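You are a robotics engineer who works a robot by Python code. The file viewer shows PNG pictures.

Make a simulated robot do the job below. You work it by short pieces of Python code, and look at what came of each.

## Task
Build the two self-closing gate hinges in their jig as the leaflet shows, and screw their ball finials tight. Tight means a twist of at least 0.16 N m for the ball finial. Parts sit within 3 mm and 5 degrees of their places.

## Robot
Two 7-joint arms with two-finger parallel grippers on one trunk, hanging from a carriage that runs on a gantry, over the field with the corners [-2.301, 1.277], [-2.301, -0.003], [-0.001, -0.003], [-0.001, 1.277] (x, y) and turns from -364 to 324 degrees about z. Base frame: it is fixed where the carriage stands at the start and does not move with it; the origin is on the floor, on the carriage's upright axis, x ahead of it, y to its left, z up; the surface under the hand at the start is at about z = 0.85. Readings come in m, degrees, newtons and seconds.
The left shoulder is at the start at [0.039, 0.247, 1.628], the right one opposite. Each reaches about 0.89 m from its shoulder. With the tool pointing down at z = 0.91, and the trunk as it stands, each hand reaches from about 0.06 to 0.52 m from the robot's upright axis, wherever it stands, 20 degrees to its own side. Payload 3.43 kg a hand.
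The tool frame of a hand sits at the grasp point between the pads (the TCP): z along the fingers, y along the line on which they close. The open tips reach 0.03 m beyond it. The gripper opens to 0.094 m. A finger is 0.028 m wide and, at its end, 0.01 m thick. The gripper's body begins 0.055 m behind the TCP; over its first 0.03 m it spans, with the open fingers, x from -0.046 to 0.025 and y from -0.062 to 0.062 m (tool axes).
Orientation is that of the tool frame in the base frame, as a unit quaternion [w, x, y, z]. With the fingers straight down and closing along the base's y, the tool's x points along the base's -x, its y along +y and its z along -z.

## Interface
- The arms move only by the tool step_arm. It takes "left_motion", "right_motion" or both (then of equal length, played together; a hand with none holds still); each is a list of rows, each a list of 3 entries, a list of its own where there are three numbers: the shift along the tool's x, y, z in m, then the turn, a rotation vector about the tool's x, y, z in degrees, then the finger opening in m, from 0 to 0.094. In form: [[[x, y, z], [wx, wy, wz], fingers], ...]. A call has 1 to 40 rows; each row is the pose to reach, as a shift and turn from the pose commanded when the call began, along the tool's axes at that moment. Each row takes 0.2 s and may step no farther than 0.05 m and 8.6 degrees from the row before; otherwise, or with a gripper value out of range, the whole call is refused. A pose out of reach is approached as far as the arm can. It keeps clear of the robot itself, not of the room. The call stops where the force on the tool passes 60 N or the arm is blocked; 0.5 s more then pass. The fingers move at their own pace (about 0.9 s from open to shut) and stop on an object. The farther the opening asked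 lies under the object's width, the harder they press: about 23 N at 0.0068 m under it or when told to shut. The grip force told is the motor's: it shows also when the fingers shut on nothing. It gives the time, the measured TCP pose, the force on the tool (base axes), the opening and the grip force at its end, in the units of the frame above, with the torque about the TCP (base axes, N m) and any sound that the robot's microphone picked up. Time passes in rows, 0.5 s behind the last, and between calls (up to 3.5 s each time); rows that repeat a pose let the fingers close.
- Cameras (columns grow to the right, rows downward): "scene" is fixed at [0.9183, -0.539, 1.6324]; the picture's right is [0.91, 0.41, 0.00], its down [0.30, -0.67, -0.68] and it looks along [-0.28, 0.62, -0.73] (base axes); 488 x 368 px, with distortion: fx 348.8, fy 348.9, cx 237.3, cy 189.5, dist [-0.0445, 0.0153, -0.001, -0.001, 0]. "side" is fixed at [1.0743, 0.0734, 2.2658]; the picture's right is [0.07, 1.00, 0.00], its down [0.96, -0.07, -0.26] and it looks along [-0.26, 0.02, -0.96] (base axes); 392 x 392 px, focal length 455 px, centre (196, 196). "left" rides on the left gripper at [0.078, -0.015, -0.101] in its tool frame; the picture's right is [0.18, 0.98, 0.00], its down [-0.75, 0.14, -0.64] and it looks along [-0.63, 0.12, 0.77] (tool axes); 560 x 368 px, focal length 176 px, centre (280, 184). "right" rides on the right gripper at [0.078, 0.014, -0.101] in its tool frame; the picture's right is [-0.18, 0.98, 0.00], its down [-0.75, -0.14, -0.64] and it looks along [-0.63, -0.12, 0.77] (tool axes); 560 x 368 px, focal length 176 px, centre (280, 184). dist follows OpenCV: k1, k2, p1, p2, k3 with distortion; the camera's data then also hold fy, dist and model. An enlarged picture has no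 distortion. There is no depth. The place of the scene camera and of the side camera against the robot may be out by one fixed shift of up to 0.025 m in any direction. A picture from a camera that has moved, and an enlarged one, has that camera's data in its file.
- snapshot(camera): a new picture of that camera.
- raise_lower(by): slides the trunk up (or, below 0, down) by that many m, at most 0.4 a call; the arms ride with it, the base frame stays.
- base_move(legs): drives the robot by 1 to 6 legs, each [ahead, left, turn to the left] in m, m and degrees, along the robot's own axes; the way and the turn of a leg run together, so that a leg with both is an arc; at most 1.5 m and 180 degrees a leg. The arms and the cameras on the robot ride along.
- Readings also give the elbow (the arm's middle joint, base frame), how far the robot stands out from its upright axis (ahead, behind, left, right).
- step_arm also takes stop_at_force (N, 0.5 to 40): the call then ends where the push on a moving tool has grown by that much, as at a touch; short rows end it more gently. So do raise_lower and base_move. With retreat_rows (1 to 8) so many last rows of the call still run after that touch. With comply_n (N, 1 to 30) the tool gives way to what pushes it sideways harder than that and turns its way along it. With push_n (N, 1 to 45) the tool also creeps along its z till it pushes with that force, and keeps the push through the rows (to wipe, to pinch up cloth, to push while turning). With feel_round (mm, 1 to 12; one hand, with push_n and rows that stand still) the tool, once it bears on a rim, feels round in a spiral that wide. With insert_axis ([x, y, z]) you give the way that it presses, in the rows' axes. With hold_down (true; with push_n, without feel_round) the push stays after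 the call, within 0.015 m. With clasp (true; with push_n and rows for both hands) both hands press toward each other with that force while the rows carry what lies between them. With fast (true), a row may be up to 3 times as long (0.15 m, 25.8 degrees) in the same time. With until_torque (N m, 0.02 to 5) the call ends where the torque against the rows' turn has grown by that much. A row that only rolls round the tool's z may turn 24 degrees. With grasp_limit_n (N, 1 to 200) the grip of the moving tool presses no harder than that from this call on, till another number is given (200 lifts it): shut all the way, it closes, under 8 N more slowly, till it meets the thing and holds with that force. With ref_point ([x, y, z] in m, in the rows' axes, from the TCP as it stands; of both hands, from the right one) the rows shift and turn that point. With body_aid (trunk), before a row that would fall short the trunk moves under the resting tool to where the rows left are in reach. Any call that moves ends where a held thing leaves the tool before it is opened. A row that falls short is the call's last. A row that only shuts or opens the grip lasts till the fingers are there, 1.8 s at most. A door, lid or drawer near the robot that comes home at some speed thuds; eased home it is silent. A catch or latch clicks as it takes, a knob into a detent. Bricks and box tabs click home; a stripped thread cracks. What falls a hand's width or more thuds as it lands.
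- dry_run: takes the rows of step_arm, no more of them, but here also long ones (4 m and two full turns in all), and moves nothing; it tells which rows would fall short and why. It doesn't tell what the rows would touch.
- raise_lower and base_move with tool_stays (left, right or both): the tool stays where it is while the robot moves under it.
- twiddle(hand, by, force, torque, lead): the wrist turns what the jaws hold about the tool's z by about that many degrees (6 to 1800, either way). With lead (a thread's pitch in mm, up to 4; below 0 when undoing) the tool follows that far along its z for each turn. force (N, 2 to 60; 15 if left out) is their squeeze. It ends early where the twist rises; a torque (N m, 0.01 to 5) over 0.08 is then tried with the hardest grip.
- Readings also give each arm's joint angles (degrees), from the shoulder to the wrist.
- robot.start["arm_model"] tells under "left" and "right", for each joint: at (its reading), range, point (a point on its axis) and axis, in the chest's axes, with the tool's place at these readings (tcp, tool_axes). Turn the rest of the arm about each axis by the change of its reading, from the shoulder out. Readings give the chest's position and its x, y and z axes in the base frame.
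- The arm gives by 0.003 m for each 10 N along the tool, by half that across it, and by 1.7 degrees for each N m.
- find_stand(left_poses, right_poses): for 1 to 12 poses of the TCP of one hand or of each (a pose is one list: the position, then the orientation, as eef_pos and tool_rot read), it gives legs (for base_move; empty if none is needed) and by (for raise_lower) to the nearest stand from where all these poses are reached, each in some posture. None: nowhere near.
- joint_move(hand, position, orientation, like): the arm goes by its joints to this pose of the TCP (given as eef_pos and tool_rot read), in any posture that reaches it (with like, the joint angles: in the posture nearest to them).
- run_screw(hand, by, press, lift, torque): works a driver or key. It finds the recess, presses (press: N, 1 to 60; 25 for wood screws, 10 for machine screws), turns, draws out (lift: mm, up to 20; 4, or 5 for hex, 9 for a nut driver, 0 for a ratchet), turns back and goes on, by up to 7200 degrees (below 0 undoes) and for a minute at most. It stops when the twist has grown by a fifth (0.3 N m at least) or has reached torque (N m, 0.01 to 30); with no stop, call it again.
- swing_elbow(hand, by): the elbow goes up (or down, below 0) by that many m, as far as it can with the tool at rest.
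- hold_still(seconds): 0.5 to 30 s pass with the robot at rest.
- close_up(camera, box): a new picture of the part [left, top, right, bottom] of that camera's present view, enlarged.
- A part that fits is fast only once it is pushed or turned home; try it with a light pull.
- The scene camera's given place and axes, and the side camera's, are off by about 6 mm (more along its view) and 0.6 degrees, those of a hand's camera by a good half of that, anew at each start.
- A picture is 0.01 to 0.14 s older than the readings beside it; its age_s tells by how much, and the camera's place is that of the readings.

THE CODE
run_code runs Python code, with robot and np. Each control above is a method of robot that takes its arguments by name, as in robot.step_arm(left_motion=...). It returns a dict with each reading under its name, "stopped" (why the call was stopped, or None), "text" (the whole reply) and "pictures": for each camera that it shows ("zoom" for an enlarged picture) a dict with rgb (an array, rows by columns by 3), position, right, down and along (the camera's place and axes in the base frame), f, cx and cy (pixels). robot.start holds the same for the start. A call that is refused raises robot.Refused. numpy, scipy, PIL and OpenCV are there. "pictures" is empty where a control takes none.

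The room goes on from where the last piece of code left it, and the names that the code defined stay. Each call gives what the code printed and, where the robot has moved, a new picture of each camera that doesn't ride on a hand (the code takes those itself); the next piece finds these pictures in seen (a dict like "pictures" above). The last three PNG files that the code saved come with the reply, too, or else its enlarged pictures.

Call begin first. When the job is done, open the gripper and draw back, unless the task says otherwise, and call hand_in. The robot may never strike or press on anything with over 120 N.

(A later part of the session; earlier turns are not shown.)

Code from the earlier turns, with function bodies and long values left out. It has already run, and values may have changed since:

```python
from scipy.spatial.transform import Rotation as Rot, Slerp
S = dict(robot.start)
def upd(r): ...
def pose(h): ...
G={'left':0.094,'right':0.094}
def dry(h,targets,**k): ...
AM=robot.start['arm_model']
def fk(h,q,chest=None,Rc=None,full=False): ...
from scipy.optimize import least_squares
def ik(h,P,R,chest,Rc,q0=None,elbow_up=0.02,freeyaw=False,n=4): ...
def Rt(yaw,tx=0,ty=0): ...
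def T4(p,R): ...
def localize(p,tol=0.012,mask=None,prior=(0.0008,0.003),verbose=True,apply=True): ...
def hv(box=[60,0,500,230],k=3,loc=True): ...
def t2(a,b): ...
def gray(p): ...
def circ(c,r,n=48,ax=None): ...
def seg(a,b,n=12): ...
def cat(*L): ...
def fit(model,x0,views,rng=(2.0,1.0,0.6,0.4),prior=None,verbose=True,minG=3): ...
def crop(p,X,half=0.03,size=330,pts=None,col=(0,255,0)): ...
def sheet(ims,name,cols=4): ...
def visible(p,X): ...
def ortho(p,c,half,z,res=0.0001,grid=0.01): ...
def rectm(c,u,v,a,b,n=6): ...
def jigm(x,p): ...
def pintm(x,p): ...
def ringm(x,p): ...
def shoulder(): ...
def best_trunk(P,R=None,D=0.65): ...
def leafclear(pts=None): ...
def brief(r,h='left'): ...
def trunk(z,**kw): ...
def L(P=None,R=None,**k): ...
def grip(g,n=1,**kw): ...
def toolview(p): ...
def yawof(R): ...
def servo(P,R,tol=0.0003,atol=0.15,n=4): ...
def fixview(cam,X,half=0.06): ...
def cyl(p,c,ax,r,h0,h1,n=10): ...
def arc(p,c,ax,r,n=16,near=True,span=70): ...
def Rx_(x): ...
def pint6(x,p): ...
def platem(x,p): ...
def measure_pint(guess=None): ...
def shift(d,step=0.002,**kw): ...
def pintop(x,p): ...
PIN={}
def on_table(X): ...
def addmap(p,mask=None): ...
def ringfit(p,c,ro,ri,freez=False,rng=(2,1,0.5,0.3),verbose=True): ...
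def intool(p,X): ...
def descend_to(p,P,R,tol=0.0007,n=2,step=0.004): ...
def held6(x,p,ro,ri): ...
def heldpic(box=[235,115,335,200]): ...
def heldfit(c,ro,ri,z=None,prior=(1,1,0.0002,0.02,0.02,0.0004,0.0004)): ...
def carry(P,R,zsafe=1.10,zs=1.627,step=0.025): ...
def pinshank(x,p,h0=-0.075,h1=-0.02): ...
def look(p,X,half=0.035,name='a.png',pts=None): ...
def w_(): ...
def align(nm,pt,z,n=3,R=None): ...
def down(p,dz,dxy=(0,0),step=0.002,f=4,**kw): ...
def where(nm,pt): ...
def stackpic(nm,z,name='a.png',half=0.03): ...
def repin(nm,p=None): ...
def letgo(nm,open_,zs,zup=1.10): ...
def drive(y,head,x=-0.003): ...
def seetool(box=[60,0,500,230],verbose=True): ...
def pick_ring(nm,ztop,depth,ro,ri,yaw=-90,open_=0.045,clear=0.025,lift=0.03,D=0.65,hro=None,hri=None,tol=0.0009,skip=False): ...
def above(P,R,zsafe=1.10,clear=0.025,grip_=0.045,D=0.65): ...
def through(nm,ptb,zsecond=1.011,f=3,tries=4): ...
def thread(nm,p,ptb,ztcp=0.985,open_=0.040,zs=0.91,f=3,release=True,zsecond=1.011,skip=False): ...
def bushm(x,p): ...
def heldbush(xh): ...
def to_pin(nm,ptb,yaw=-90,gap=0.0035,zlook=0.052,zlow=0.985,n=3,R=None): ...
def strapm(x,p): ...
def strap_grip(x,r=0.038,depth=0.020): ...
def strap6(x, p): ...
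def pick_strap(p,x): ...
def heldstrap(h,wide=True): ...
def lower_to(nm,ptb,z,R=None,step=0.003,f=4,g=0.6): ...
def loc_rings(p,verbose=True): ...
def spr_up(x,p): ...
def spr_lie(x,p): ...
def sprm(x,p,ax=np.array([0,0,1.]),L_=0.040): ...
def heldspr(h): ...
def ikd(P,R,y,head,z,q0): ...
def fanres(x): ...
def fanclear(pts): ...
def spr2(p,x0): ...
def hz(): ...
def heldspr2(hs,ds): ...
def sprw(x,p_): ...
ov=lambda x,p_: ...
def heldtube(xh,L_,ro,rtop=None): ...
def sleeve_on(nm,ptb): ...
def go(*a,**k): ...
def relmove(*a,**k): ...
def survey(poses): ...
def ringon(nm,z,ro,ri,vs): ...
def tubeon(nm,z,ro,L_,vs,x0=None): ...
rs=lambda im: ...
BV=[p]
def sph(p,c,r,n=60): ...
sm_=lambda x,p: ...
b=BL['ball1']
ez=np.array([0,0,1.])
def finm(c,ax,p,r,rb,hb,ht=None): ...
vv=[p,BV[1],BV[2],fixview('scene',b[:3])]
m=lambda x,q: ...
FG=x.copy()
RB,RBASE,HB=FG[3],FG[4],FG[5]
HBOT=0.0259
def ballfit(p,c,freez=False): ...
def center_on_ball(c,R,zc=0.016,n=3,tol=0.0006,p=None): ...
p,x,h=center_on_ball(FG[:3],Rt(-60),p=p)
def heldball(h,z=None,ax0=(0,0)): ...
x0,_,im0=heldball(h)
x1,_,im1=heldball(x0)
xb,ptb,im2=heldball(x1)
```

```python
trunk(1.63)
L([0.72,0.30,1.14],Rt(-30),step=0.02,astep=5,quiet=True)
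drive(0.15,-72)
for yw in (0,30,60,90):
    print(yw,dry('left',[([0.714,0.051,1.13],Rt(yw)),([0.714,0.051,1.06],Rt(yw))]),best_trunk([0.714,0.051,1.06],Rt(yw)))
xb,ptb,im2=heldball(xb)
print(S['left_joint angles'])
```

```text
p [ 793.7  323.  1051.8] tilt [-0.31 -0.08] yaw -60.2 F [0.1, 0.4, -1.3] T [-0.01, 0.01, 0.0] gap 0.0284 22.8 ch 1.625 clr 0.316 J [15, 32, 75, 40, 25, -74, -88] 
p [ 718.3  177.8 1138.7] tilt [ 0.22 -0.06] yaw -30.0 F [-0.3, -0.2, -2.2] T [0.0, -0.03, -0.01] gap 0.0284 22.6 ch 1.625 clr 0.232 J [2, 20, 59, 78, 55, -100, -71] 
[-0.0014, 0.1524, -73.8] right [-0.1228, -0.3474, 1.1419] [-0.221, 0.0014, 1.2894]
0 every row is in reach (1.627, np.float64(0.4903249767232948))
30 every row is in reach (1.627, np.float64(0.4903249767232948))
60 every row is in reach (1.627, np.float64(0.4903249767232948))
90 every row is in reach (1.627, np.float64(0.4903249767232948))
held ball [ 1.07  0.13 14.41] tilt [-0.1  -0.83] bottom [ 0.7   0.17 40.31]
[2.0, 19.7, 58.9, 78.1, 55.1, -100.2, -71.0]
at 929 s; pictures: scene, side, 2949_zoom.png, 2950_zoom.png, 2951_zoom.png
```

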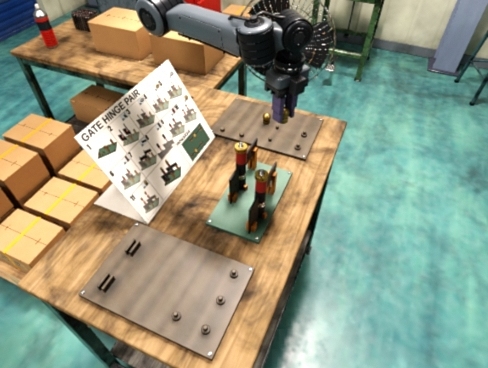

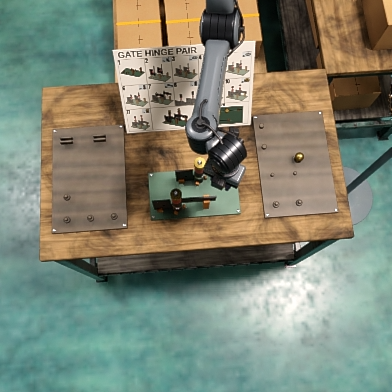

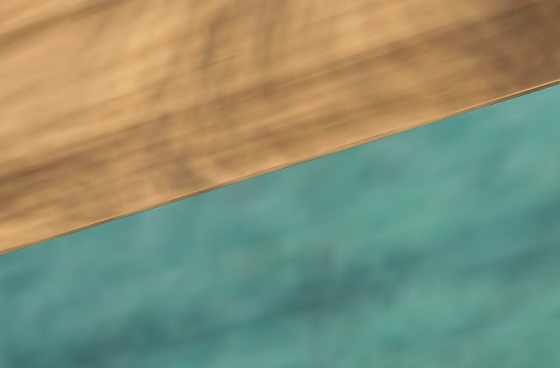

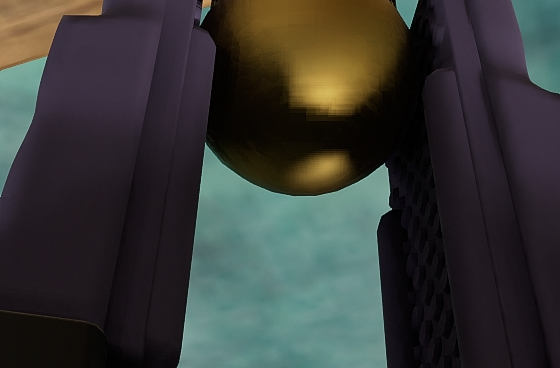

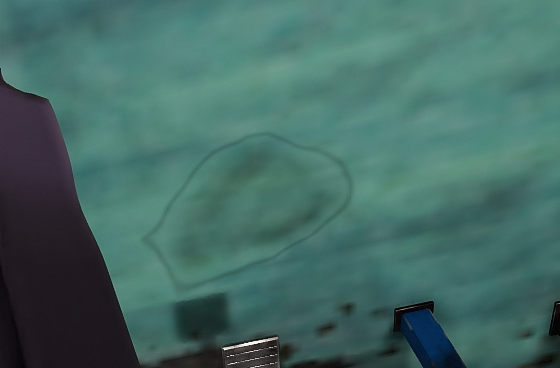

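```python
ptb=np.array([0.0005,0.0002,0.0407])
L([0.715,0.08,1.135],Rt(30),step=0.02,astep=6,quiet=True)
p=to_pin('F',ptb,yaw=100,gap=0.004,zlook=0.045,zlow=1.05)
look(p,p['w']);print(leafclear(),S['left_joint angles'])
```

```text
p [ 714.9   51.3 1119.1] tilt [-0.13 -0.34] yaw 100.1 F [-0.1, 0.5, -2.0] T [0.0, 0.02, 0.0] gap 0.0284 22.8 ch 1.625 clr 0.256 J [16, 20, 45, 66, 71, -93, 55] 
   > left joints allow a turn about the tool's z of: [360.0, -130.0]
  pin F moved [ 0.21 -0.18 -0.  ] True
  align err [-0.02  0.72 -0.08] [ 0.11  0.4  -0.01] True
  align err [ 0.23 -0.48  0.23] [-0.16 -0.32 -0.01] True
  align err [-0.11  0.12 -0.19] [-0.18 -0.27 -0.02] True
0.25658609000074156 [21.2, 16.9, 55.2, 59.6, 62.1, -80.6, 56.0]
at 938 s; pictures: scene, side, c.png, a.png
```

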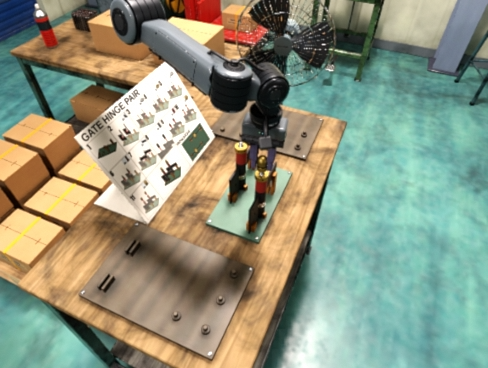

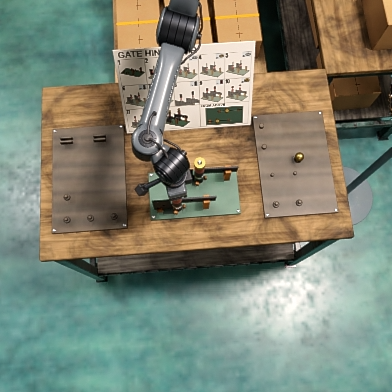

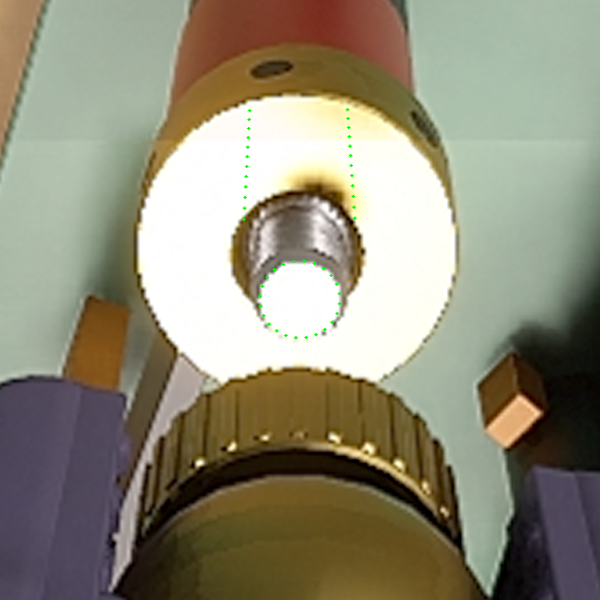

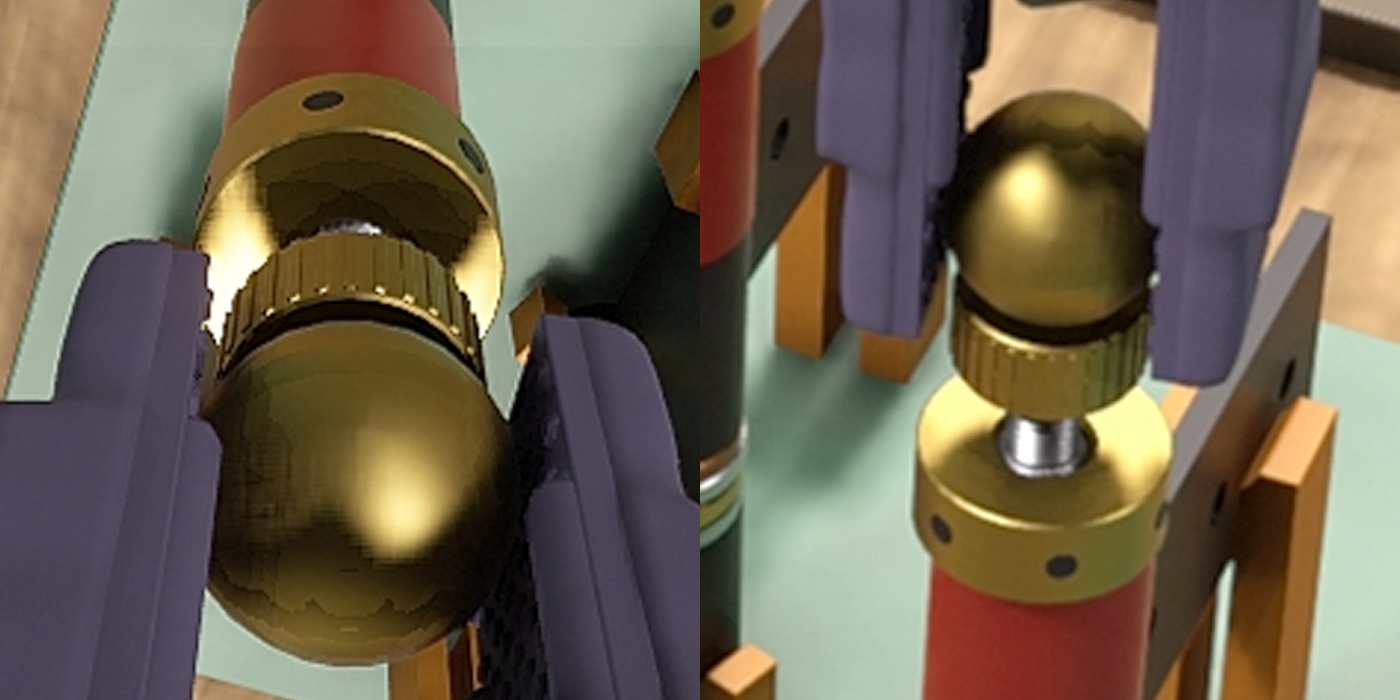

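```python
r=down(p,0.014,p['e'][:2]*0.5,step=0.0006,f=3)
p=where('F',ptb);look(p,p['w'])
r=upd(robot.hold_still(seconds=1));print(r['text'])
```

```text
p [ 713.5   52.2 1070.5] tilt [-0.37  0.46] yaw 100.0 F [0.0, 1.8, -3.7] T [0.02, 0.02, -0.02] gap 0.0284 23.3 ch 1.625 clr 0.257 J [22, 16, 57, 58, 60, -78, 57] | STOP stopped in row 18 (left hand): the force on the tool changed by as much as was asked; the commanded pose now lies on the row's line, as far along as the tool got
   > left joints allow a turn about the tool's z of: [360.0, -200.0]
   > stopped in row 18 (left hand): the force on the tool changed by as much as was asked; the commanded pose now lies on the row's line, as far along as the tool got
  part at [-0.41  0.02] z 1028.9 tcp z 1069.6 True
time: 942.8
left_eef_pos: [0.7138, 0.0525, 1.0705]
left_tool_rot: [0.001, 0.766, -0.643, -0.004]
left_contact_force: [-0.8, -0.3, -2.8]
left_mean force: [-0.6, 0.21, -2.84]
left_torque: [-0.02, 0.08, 0.0]
left_finger_gap: 0.0284
left_finger_force: 23.1
left_joint angles: [22.1, 16.5, 57.3, 58.0, 59.8, -78.2, 56.7]
left_elbow: [0.3984, 0.083, 1.3371]
right_eef_pos: [-0.123, -0.3477, 1.1419]
right_tool_rot: [-0.001, 0.604, 0.797, 0.0]
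right_contact_force: [0.2, 0.2, 0.1]
right_mean force: [-0.07, -0.1, -0.06]
right_torque: [0.01, -0.03, 0.06]
right_finger_gap: 0.094
right_finger_force: 0.0
right_joint angles: [3.2, 0.1, 0.2, 98.6, 0.6, -101.7, -0.8]
right_elbow: [-0.2184, -0.0004, 1.2884]
trunk travel left (down, up): [-0.778, 0.003]
robot x, y, heading: [-0.0014, 0.1521, -73.8]
stands out: [0.496, 0.094, 0.718, 0.311]
chest position: [-0.0062, 0.1538, 1.6253]
chest axes: [[0.2725, -0.9622, -0.0001], [0.9622, 0.2725, -0.0003], [0.0003, 0.0, 1.0]]
at 943 s; pictures: scene, side, a.png
```

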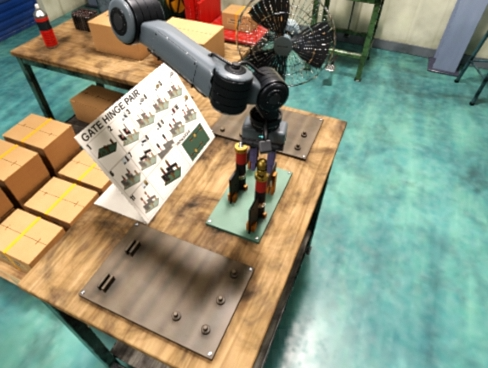

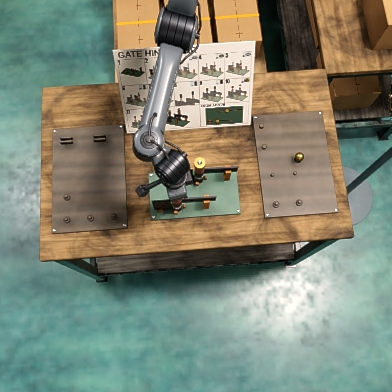

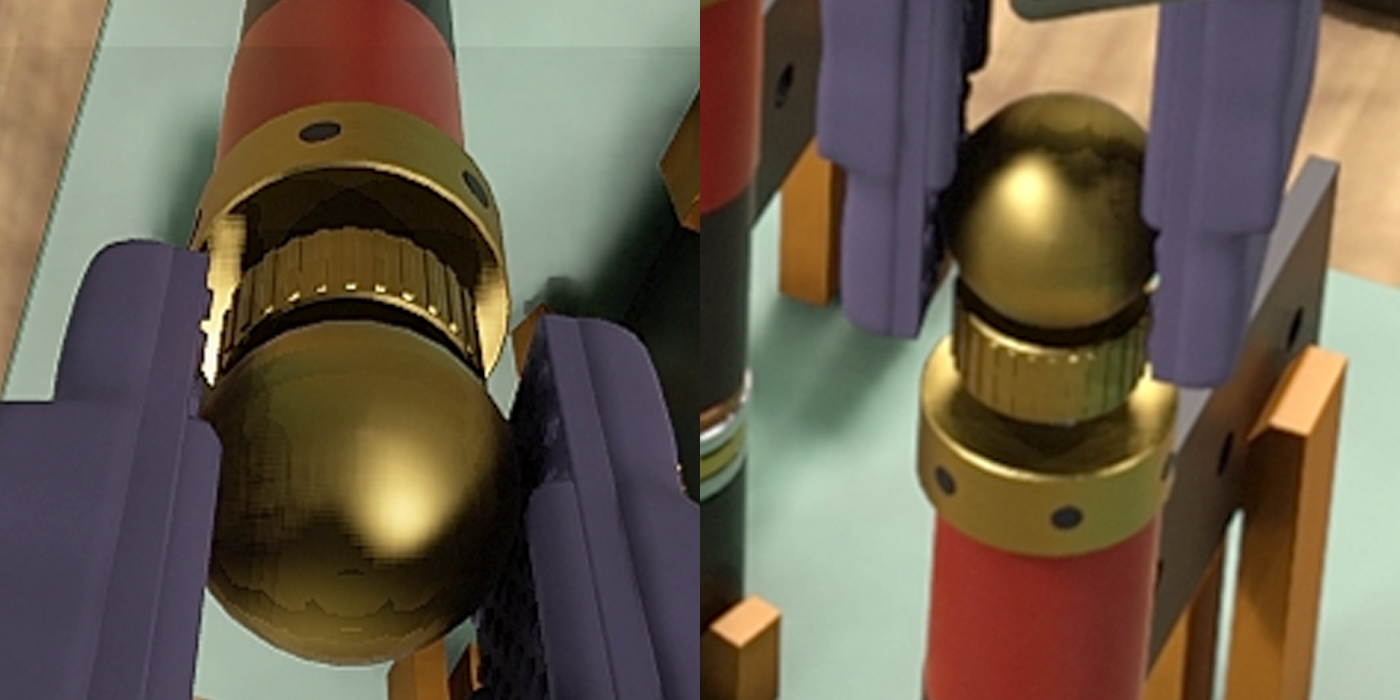

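```python
def still(n=4,**k):
    r=upd(robot.step_arm(left_motion=[[[0,0,0],[0,0,0],G['left']]]*n,**k));return r
def st(r):
    print('p',(np.array(r['left_eef_pos'])*1000).round(1),'yaw %.1f'%yawof(pose('left')[1]),'tilt',np.degrees(pose('left')[1][:2,2]).round(2),'F',r.get('left_mean force',r['left_contact_force']),'T',r['left_torque'],'gap',r['left_finger_gap'],r['left_finger_force'],'J',np.round(r['left_joint angles']).astype(int).tolist(),r['stopped'])
    for l in r['text'].split('\n'):
        if not l.startswith(('left_','right_','time','trunk travel','robot x','stands out','chest')): print('   >',l)
r=still(8,push_n=3);st(r)
p=where('F',ptb)
xb2,ptb2,im=heldball(xb);sheet([im],'b.png')
```

```text
p [ 713.8   52.3 1070.5] yaw 100.0 tilt [-0.42  0.21] F [-1.43, 0.13, 1.95] T [-0.06, -0.01, 0.01] gap 0.0284 22.5 J [22, 16, 57, 58, 60, -78, 57] None
   > left joints allow a turn about the tool's z of: [360.0, -200.0]
  part at [-0.07 -0.01] z 1028.9 tcp z 1069.6 True
held ball [ 1.14  0.08 14.37] tilt [-0.16 -0.19] bottom [ 1.06  0.15 40.27]
at 945 s; pictures: scene, side, b.png
```

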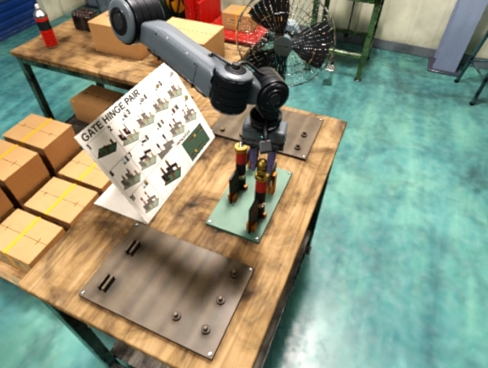

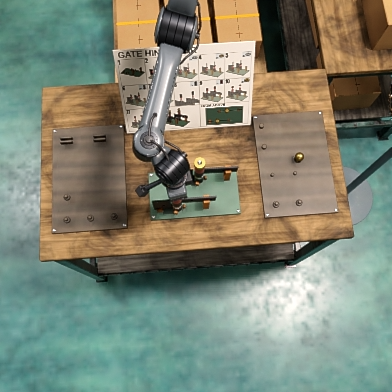

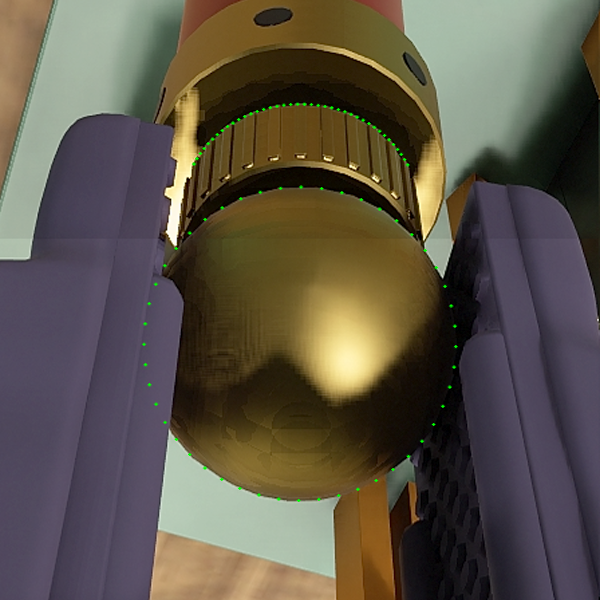

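```python
z0=p['T'][2,3]
rows=[[[0,0,0],[0,0,7.5*(i+1)],0.0] for i in range(12)]
r=upd(robot.step_arm(left_motion=rows,push_n=2,until_torque=0.12,ref_point=[0.0008,0.0002,0.02]));st(r)
p=where('F',ptb)
if not r['stopped']:
    r=upd(robot.step_arm(left_motion=rows,push_n=2,until_torque=0.12,ref_point=[0.0008,0.0002,0.02]));st(r)
    p=where('F',ptb)
xb2,ptb2,im=heldball(xb);look(p,p['w'])
```

```text
p [ 715.    51.2 1069.2] yaw 10.1 tilt [0.31 0.37] F [-0.2, 0.2, 0.1] T [0.02, -0.05, 0.01] gap 0.0284 22.4 J [11, 14, 55, 68, 20, -86, 8] None
   > left joints allow a turn about the tool's z of: [320.0, -280.0]
  part at [ 0.06 -0.16] z 1028.6 tcp z 1069.3 True
p [ 714.1   49.2 1068.7] yaw -79.9 tilt [0.16 0.01] F [-0.7, 1.2, 0.4] T [0.02, -0.01, 0.04] gap 0.0284 23.0 J [8, 17, 59, 68, -24, -86, -42] None
   > left joints allow a turn about the tool's z of: [230.0, -360.0]
  part at [-0.12 -0.23] z 1028.1 tcp z 1068.8 True
held ball [ 1.16  0.04 14.31] tilt [-0.33 -0.9 ] bottom [ 0.76  0.18 40.21]
at 950 s; pictures: scene, side, a.png
```

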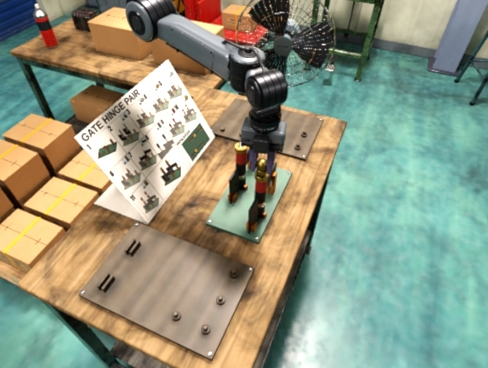

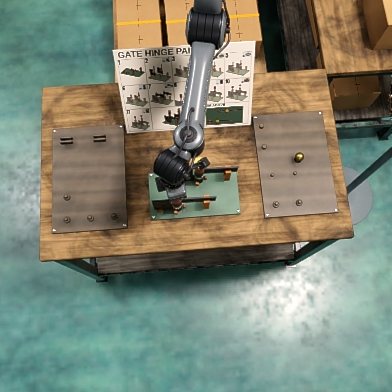

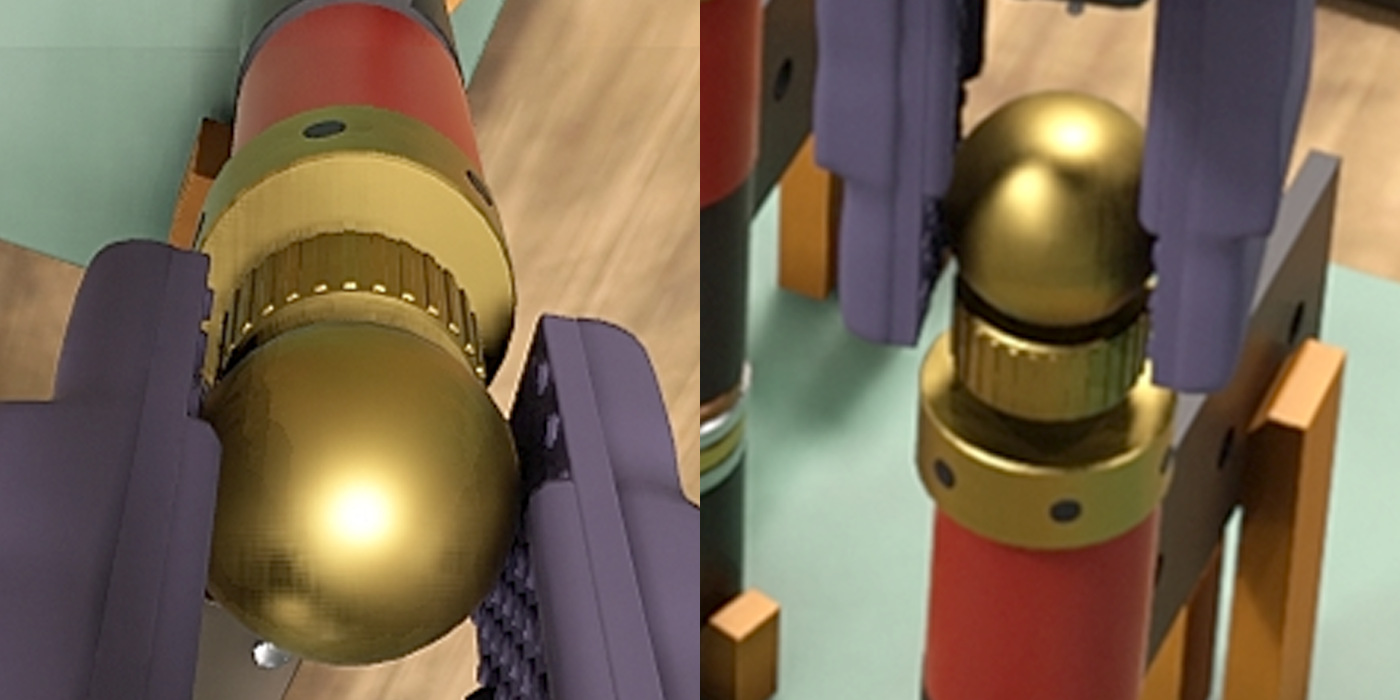

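```python
def ballz(nm,zg,show='a.png',others=()):
    p=seetool(verbose=False);X=np.array([*PIN[nm][:2],zg+HBOT])
    vv=[p,fixview('scene',X)]+list(others)
    m=lambda x,q:finm(x[:3],ez,q,RB,RBASE,HB)
    x=fit(m,X,vv,rng=(2,1.2,0.7,0.4),prior=[0.002,0.002,1],verbose=False)
    print('finial',nm,'off',((x[:2]-PIN[nm][:2])*1000).round(2),'bottom z %.2f'%((x[2]-HBOT)*1000),'in tool',(intool(p,x)*1000).round(2),'tilt',np.degrees(p['T'][:2,2]).round(2),p.get('loc'))
    if show: sheet([crop(q,x-ez*0.015,0.04,700,m(x,q)[0]) for q in vv[:2]],show)
    return p,x
p,x=ballz('F',1.028,None)
r=upd(robot.twiddle(hand='left',by=360,force=15,torque=0.08,lead=1.5));st(r)
G['left']=r['left_finger_gap']
p,x=ballz('F',1.0266)
```

```text
finial F off [-0.1  -0.42] bottom z 1027.44 in tool [ 0.38  0.2  15.49] tilt [0.09 0.2 ] True
p [ 714.7   51.9 1067.6] yaw 99.5 tilt [0.06 0.25] F [-0.26, 0.32, -0.27] T [0.01, 0.0, 0.02] gap 0.0446 0.1 J [-1, 60, -7, 55, -66, -20, -134] None
   > fingers rolled: 360.0
   > strokes: 3
finial F off [-0.39  0.32] bottom z 1025.43 in tool [-0.56  0.95 16.06] tilt [-0.09  0.13] True
at 967 s; pictures: scene, side, a.png
```

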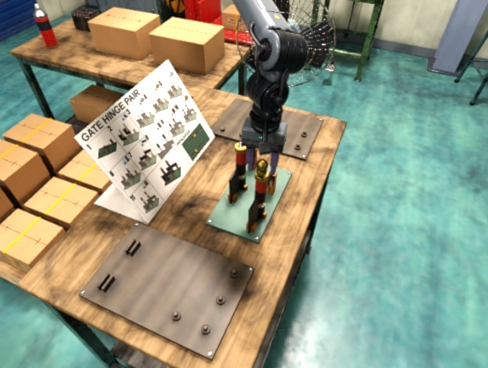

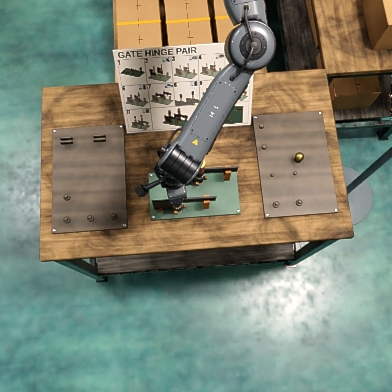

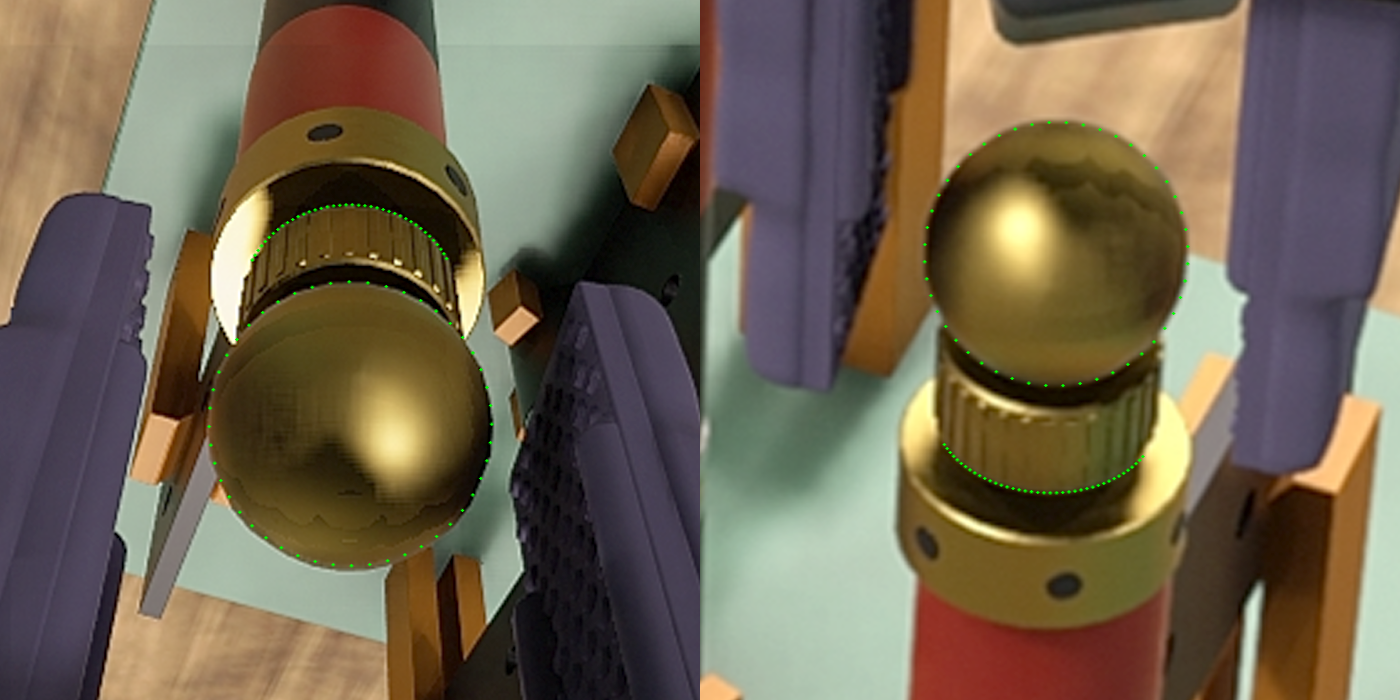

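```python
print(S['left_elbow'],leafclear(),S["left joints allow a turn about the tool's z of"])
print(r['text'])
```

```text
[0.5298, 0.2341, 1.4496] 0.4221029776621239 [230.0, -360.0]
time: 967.3
left_eef_pos: [0.7147, 0.0519, 1.0676]
left_tool_rot: [-0.002, 0.763, -0.646, -0.001]
left_contact_force: [0.4, 0.2, -0.4]
left_mean force: [-0.26, 0.32, -0.27]
left_torque: [0.01, 0.0, 0.02]
left_finger_gap: 0.0446
left_finger_force: 0.1
left_joint angles: [-0.8, 59.7, -6.6, 54.9, -66.0, -20.4, -134.1]
left_elbow: [0.5298, 0.2341, 1.4496]
right_eef_pos: [-0.1227, -0.3477, 1.1419]
right_tool_rot: [-0.001, 0.604, 0.797, 0.0]
right_contact_force: [0.6, -0.8, -0.5]
right_mean force: [-0.2, -0.04, -0.08]
right_torque: [0.02, -0.01, 0.0]
right_finger_gap: 0.094
right_finger_force: 0.0
right_joint angles: [3.2, 0.1, 0.2, 98.6, 0.6, -101.8, -0.8]
right_elbow: [-0.2184, -0.0004, 1.2884]
trunk travel left (down, up): [-0.778, 0.003]
robot x, y, heading: [-0.0014, 0.1521, -73.8]
stands out: [0.496, 0.094, 0.751, 0.311]
chest position: [-0.006, 0.1538, 1.6249]
chest axes: [[0.2725, -0.9622, 0.0], [0.9622, 0.2725, 0.0], [0.0, 0.0, 1.0]]
fingers rolled: 360.0
strokes: 3
at 967 s; pictures: none, as the robot has not moved
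```

```python
r=upd(robot.twiddle(hand='left',by=540,force=15,torque=0.08,lead=1.75));st(r)
G['left']=r['left_finger_gap']
print(S['left_elbow'],leafclear())
p,x=ballz('F',1.0228)
```

```text
p [ 712.6   51.7 1065.1] yaw 99.3 tilt [0.78 0.39] F [-0.11, -0.01, -0.04] T [0.01, 0.01, 0.02] gap 0.0445 0.1 J [11, 70, -43, 60, -54, -3, -118] None
   > fingers rolled: 540.0
   > strokes: 4
[0.5559, 0.2196, 1.5003] 0.43787040887823353
finial F off [-0.29  0.23] bottom z 1023.28 in tool [-0.47  0.5  16.16] tilt [0.7 0.2] True
at 1004 s; pictures: scene, side, a.png
```

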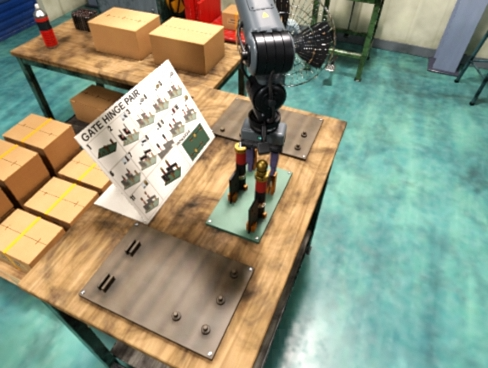

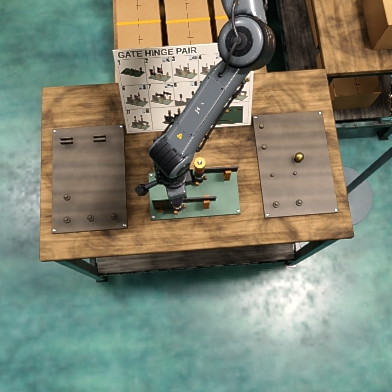

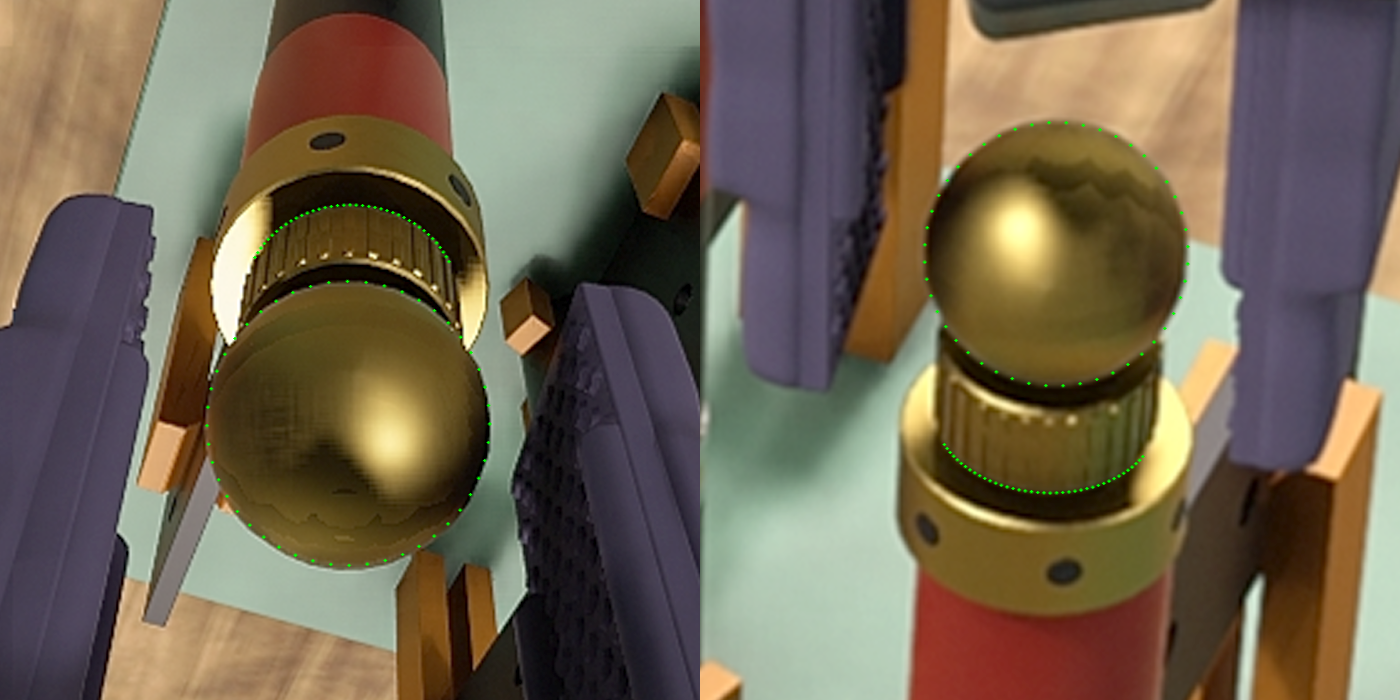

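```python
G['left']=0.05
r=down(p,-0.06,step=0.01,f=4)
P0,R0=pose('left')
L([0.70,0.06,1.19],R0,step=0.02,quiet=True)
print(S['left_joint angles'],S['left_elbow'])
r=upd(robot.swing_elbow(hand='left',by=-0.12));st(r);print(S['left_elbow'],leafclear())
```

```text
p [ 713.5   51.8 1124.3] tilt [0.79 0.23] yaw 99.3 F [0.6, 0.2, 0.2] T [0.01, -0.03, -0.01] gap 0.0497 0.1 ch 1.627 clr 0.471 J [8, 80, -40, 72, -56, -1, -110] 
   > left joints allow a turn about the tool's z of: [60.0, -310.0]
[2.6, 93.8, -41.3, 87.0, -51.6, 4.9, -98.9] [0.5732, 0.2502, 1.6314]
p [ 701.2   59.9 1192.1] yaw 99.3 tilt [0.47 0.2 ] F [0.0, -0.1, 0.4] T [0.01, 0.0, 0.01] gap 0.0497 0.0 J [78, 93, -110, 86, -58, 2, -102] None
   > left hand out of reach, approached as far as the arm can: row 1
[0.5732, 0.2635, 1.6103] 0.4985940465106221
at 1011 s; pictures: scene, side
```

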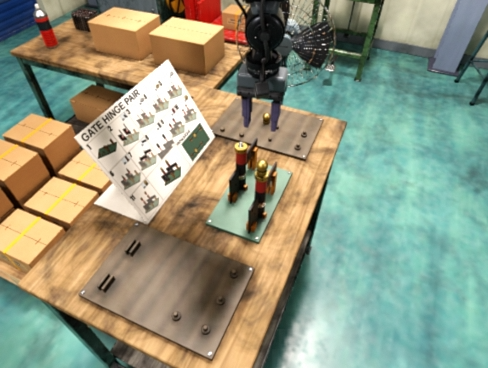

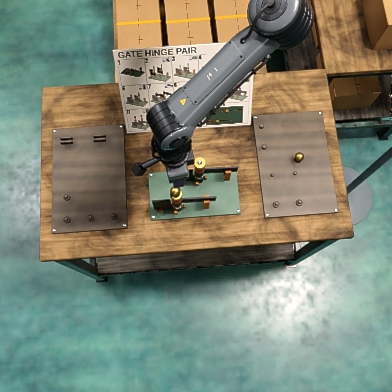

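```python
ch=np.array(S['chest position']);Rc=np.array(S['chest axes']).T
qa=np.array(S['left_joint angles']);print(AM['left']['range'])
for Pg,yw,q0 in [([0.70,0.08,1.18],0,[6,20,40,80,60,-100,-30]),([0.70,0.08,1.18],-90,[5,25,25,82,40,-105,-100]),([0.70,0.08,1.18],-60,[5,25,25,82,40,-105,-80])]:
    qb,e,pts=ik('left',np.array(Pg),Rt(yw),ch,Rc,q0=np.array(q0,float),elbow_up=0.0)
    print(yw,qb.round(0),e)
    for s in np.linspace(0,1,9):
        P,R,pts=fk('left',qa+(qb-qa)*s,full=True)
        print('  ',P.round(3),'z-axis',R[:,2].round(2),'elbow',pts[3].round(2),'clr %.2f'%leafclear(pts))
```

```text
[[-66.0, 170.0], [-23.0, 147.0], [-147.0, 147.0], [2.0, 144.0], [-84.0, 84.0], [-115.0, 115.0], [-172.0, 172.0]]
0 [   6.   13.   58.   91.    9. -106.    7.] 8.042303909247105e-07
   [0.701 0.061 1.193] z-axis [ 0.01  0.01 -1.  ] elbow [0.57 0.27 1.61] clr 0.50
   [ 0.714 -0.127  1.249] z-axis [ 0.24 -0.29 -0.92] elbow [0.58 0.21 1.6 ] clr 0.50
   [ 0.682 -0.282  1.33 ] z-axis [ 0.36 -0.58 -0.74] elbow [0.58 0.16 1.57] clr 0.50
   [ 0.653 -0.371  1.418] z-axis [ 0.45 -0.73 -0.52] elbow [0.56 0.12 1.53] clr 0.49
   [ 0.664 -0.389  1.481] z-axis [ 0.57 -0.72 -0.39] elbow [0.54 0.1  1.48] clr 0.45
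   [ 0.715 -0.34   1.485] z-axis [ 0.7  -0.57 -0.44] elbow [0.51 0.09 1.43] clr 0.39
   [ 0.766 -0.236  1.415] z-axis [ 0.67 -0.33 -0.66] elbow [0.46 0.1  1.38] clr 0.33
   [ 0.769 -0.088  1.296] z-axis [ 0.42 -0.1  -0.9 ] elbow [0.41 0.13 1.34] clr 0.27
   [0.7  0.08 1.18] z-axis [-0. -0. -1.] elbow [0.35 0.17 1.3 ] clr 0.21
-90 [   8.   12.   62.   91.   -5. -105.  -74.] 9.302886444560268e-07
   [0.701 0.061 1.193] z-axis [ 0.01  0.01 -1.  ] elbow [0.57 0.27 1.61] clr 0.50
   [ 0.712 -0.127  1.252] z-axis [ 0.24 -0.28 -0.93] elbow [0.58 0.21 1.6 ] clr 0.50
   [ 0.679 -0.28   1.334] z-axis [ 0.35 -0.56 -0.75] elbow [0.58 0.16 1.57] clr 0.50
   [ 0.649 -0.37   1.423] z-axis [ 0.43 -0.72 -0.55] elbow [0.56 0.12 1.53] clr 0.49
   [ 0.658 -0.389  1.488] z-axis [ 0.55 -0.73 -0.42] elbow [0.54 0.09 1.48] clr 0.45
   [ 0.709 -0.343  1.494] z-axis [ 0.66 -0.59 -0.46] elbow [0.51 0.09 1.43] clr 0.40
   [ 0.763 -0.24   1.425] z-axis [ 0.65 -0.37 -0.66] elbow [0.46 0.09 1.38] clr 0.33
   [ 0.77  -0.093  1.303] z-axis [ 0.42 -0.13 -0.9 ] elbow [0.41 0.12 1.34] clr 0.27
   [0.7  0.08 1.18] z-axis [-0. -0. -1.] elbow [0.35 0.15 1.3 ] clr 0.21
-60 [   7.   12.   61.   91.   -0. -105.  -47.] 8.751787808360934e-07
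   [0.701 0.061 1.193] z-axis [ 0.01  0.01 -1.  ] elbow [0.57 0.27 1.61] clr 0.50
   [ 0.713 -0.127  1.251] z-axis [ 0.24 -0.28 -0.93] elbow [0.58 0.21 1.6 ] clr 0.50
   [ 0.68  -0.281  1.332] z-axis [ 0.35 -0.56 -0.75] elbow [0.58 0.16 1.57] clr 0.50
   [ 0.65  -0.37   1.421] z-axis [ 0.43 -0.72 -0.54] elbow [0.56 0.12 1.53] clr 0.49
   [ 0.66  -0.389  1.486] z-axis [ 0.55 -0.72 -0.41] elbow [0.54 0.09 1.48] clr 0.45
   [ 0.71  -0.342  1.491] z-axis [ 0.67 -0.58 -0.46] elbow [0.51 0.09 1.43] clr 0.40
   [ 0.764 -0.239  1.422] z-axis [ 0.66 -0.35 -0.66] elbow [0.46 0.1  1.38] clr 0.33
   [ 0.77  -0.092  1.301] z-axis [ 0.42 -0.12 -0.9 ] elbow [0.41 0.12 1.34] clr 0.27
   [0.7  0.08 1.18] z-axis [-0. -0. -1.] elbow [0.35 0.16 1.3 ] clr 0.21
at 1011 s; pictures: none, as the robot has not moved
```

```python
def quat(R):
    q=Rot.from_matrix(R).as_quat();return [float(q[3]),*map(float,q[:3])]
try:
    r=upd(robot.joint_move(hand='left',position=[0.70,0.08,1.19],orientation=quat(Rt(0)),like=[6,13,58,91,9,-106,7]));st(r)
except robot.Refused as e: print('refused',e)
print(S['left_elbow'],leafclear())
```

```text
refused it found no way there; nothing moved
[0.5732, 0.2635, 1.6103] 0.4985940465106221
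at 1011 s; pictures: scene, side
```

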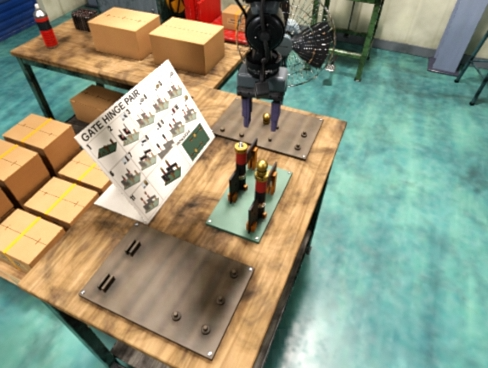

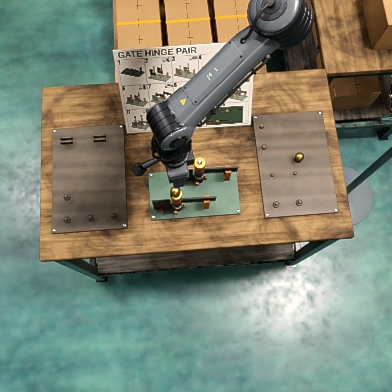

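```python
lo=np.array(AM['left']['range'])[:,0]+8;hi=np.array(AM['left']['range'])[:,1]-8
def plan_path(qa,qb,Pc,n=10):
    Q0=np.array([qa+(qb-qa)*s for s in np.linspace(0,1,n+1)])
    def res(v):
        Q=np.vstack([qa,v.reshape(-1,7),qb]);o=[np.diff(Q,axis=0).ravel()*0.01]
        for q in Q[1:-1]:
            P,R=fk('left',q);o+=[(P-Pc)*8,(R[:,2]-[0,0,-1])*1.0]
        return np.concatenate(o)
    s=least_squares(res,np.clip(Q0[1:-1],lo+.1,hi-.1).ravel(),bounds=(np.tile(lo,n-1),np.tile(hi,n-1)),x_scale=30,max_nfev=40)
    return np.vstack([qa,s.x.reshape(-1,7),qb])
qb,e,pts=ik('left',np.array([0.72,0.08,1.20]),Rt(0),ch,Rc,q0=np.array([6,13,58,91,9,-106,7.]),elbow_up=0.0)
Q=plan_path(qa,qb,np.array([0.72,0.07,1.21]),8)
for q in Q:
    P,R,pts=fk('left',q,full=True)
    print(q.round(0),P.round(3),'z-axis',R[:,2].round(2),'elbow',pts[3].round(2),'clr %.2f fan %.2f'%(leafclear(pts),fanclear(pts)))
```

```text
[  78.   93. -110.   86.  -58.    2. -102.] [0.701 0.061 1.193] z-axis [ 0.01  0.01 -1.  ] elbow [0.57 0.27 1.61] clr 0.50 fan 0.72
[ 52.  93. -83.  83. -60.   4. -89.] [0.72  0.069 1.21 ] z-axis [ 0.01  0.03 -1.  ] elbow [0.57 0.26 1.62] clr 0.52 fan 0.73
[ 26.  91. -56.  80. -65.   4. -75.] [0.721 0.067 1.21 ] z-axis [-0.    0.08 -1.  ] elbow [0.57 0.25 1.61] clr 0.52 fan 0.73
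[  2.  86. -26.  77. -71.  -2. -62.] [0.722 0.064 1.207] z-axis [ 0.01  0.12 -0.99] elbow [0.57 0.25 1.59] clr 0.51 fan 0.72
[-18.  77.   5.  78. -76. -16. -48.] [0.725 0.058 1.197] z-axis [ 0.08  0.09 -0.99] elbow [0.56 0.27 1.54] clr 0.49 fan 0.68
[-24.  52.  35.  86. -76. -44. -34.] [0.73  0.059 1.189] z-axis [ 0.27 -0.05 -0.96] elbow [0.49 0.31 1.44] clr 0.39 fan 0.58
[ -5.  21.  54.  93. -52. -85. -21.] [0.733 0.064 1.19 ] z-axis [ 0.39  0.08 -0.92] elbow [0.38 0.23 1.32] clr 0.23 fan 0.61
[   7.   15.   60.   92.  -19. -104.   -7.] [0.722 0.069 1.205] z-axis [ 0.11  0.08 -0.99] elbow [0.37 0.16 1.31] clr 0.22 fan 0.67
[   7.   17.   58.   89.    8. -107.    7.] [0.72 0.08 1.2 ] z-axis [-0. -0. -1.] elbow [0.38 0.16 1.31] clr 0.23 fan 0.67
at 1011 s; pictures: none, as the robot has not moved
```

```python
for i in [1,2,3,4,5,6,7,8]:
    q=Q[i];P,R=fk('left',q)
    try:
        r=upd(robot.joint_move(hand='left',position=P.tolist(),orientation=quat(R),like=q.tolist()));st(r)
        if r['stopped']: break
    except robot.Refused as e: print(i,'refused',e);break
print(S['left_elbow'],leafclear())
```

```text
p [ 720.    69.2 1208.5] yaw 115.3 tilt [0.57 1.54] F [-0.3, 0.8, 0.3] T [-0.03, -0.01, -0.01] gap 0.0497 0.1 J [64, 93, -95, 83, -61, 4, -89] None
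p [ 722.8   66.1 1211.4] yaw 129.6 tilt [0.06 4.15] F [-0.3, 0.5, -0.5] T [-0.02, 0.01, 0.01] gap 0.0497 0.0 J [64, 90, -94, 80, -65, 3, -76] None
p [ 725.    55.6 1212.3] yaw 138.7 tilt [0.78 5.95] F [0.6, 0.5, -0.5] T [0.02, -0.03, 0.01] gap 0.0497 0.0 J [64, 89, -91, 79, -68, 1, -66] stopped (right hand): the arm was blocked (arm near the robot's body); the commanded pose is now the measured one
   > stops so far: 1
   > stopped (right hand): the arm was blocked (arm near the robot's body); the commanded pose is now the measured one
[0.576, 0.2417, 1.6033] 0.5131847460726965
at 1017 s; pictures: scene, side
```

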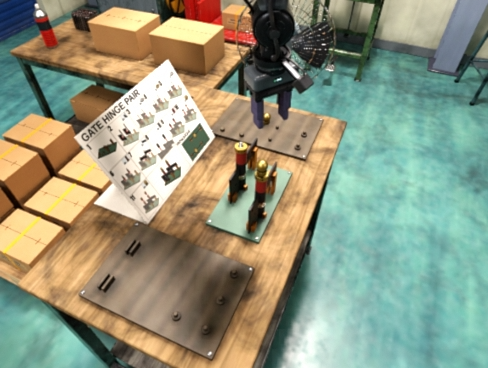

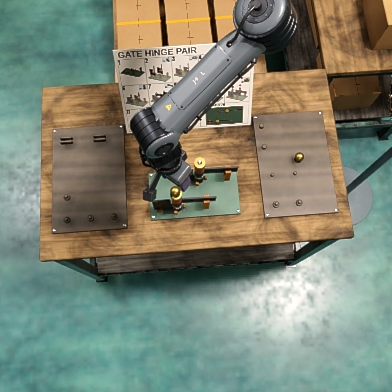

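```python
print(r['text'])
print(AM['left'])
```

```text
time: 1017.2
left_eef_pos: [0.725, 0.0556, 1.2123]
left_tool_rot: [-0.051, 0.934, -0.353, -0.012]
left_contact_force: [0.6, 0.5, -0.5]
left_torque: [0.02, -0.03, 0.01]
left_finger_gap: 0.0497
left_finger_force: 0.0
left_joint angles: [64.0, 88.6, -91.0, 78.8, -68.3, 1.3, -66.3]
left_elbow: [0.576, 0.2417, 1.6033]
right_eef_pos: [-0.1221, -0.3482, 1.1424]
right_tool_rot: [-0.001, 0.604, 0.797, 0.0]
right_contact_force: [0.7, -0.5, 0.5]
right_torque: [-0.04, 0.01, 0.0]
right_finger_gap: 0.094
right_finger_force: 0.1
right_joint angles: [3.3, 0.2, 0.1, 99.2, 0.7, -102.4, -0.8]
right_elbow: [-0.2193, -0.0015, 1.2848]
trunk travel left (down, up): [-0.774, 0.007]
robot x, y, heading: [-0.0014, 0.1521, -73.8]
stands out: [0.496, 0.094, 0.75, 0.311]
chest position: [-0.006, 0.154, 1.6212]
chest axes: [[0.2725, -0.9622, 0.0001], [0.9622, 0.2725, 0.0], [-0.0001, 0.0001, 1.0]]
stops so far: 1
stopped (right hand): the arm was blocked (arm near the robot's body); the commanded pose is now the measured one
{'at': [0.56, -0.52, -9.45, 99.91, -2.31, -100.56, 11.73], 'range': [[-66.0, 170.0], [-23.0, 147.0], [-147.0, 147.0], [2.0, 144.0], [-84.0, 84.0], [-115.0, 115.0], [-172.0, 172.0]], 'point': [[0.04, 0.1732, 0.0], [0.04, 0.2462, 0.0], [0.041, 0.2453, -0.1016], [0.0741, 0.238, -0.3384], [0.3543, 0.1914, -0.3173], [0.4295, 0.1758, -0.303], [0.4295, 0.1758, -0.358]], 'axis': [[0.0, -1.0, 0.0], [1.0, 0.0, 0.0098], [-0.0098, 0.0091, 0.9999], [-0.1643, -0.9864, 0.0074], [-0.1794, 0.0373, 0.9831], [-0.2032, -0.9791, 0.0], [0.0, 0.0, 1.0]], 'slides': [False, False, False, False, False, False, False], 'tcp': [0.4295, 0.1758, -0.493], 'tool_axes': [[-1.0, -0.0001, 0.0], [-0.0001, 1.0, 0.0], [0.0, 0.0, -1.0]]}
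at 1017 s; pictures: none, as the robot has not moved
```

```python
print(dry('left',[([0.70,-0.12,1.17],Rt(150))]))
L([0.70,-0.12,1.17],Rt(150),step=0.015,astep=4,hold=1)
print(S['left_elbow'],leafclear())
```

```text
every row is in reach
p [ 697.9 -119.3 1169.6] tilt [0.03 0.11] yaw 149.9 F [0.1, 0.7, 0.2] T [-0.02, 0.04, 0.02] gap 0.0497 0.0 ch 1.621 clr 0.485 J [64, 64, -87, 58, -67, 1, -52] 
   > left joints allow a turn about the tool's z of: [130.0, -240.0]
   > stops so far: 1
[0.5658, 0.1068, 1.5445] 0.48460702869693534
at 1020 s; pictures: scene, side
```

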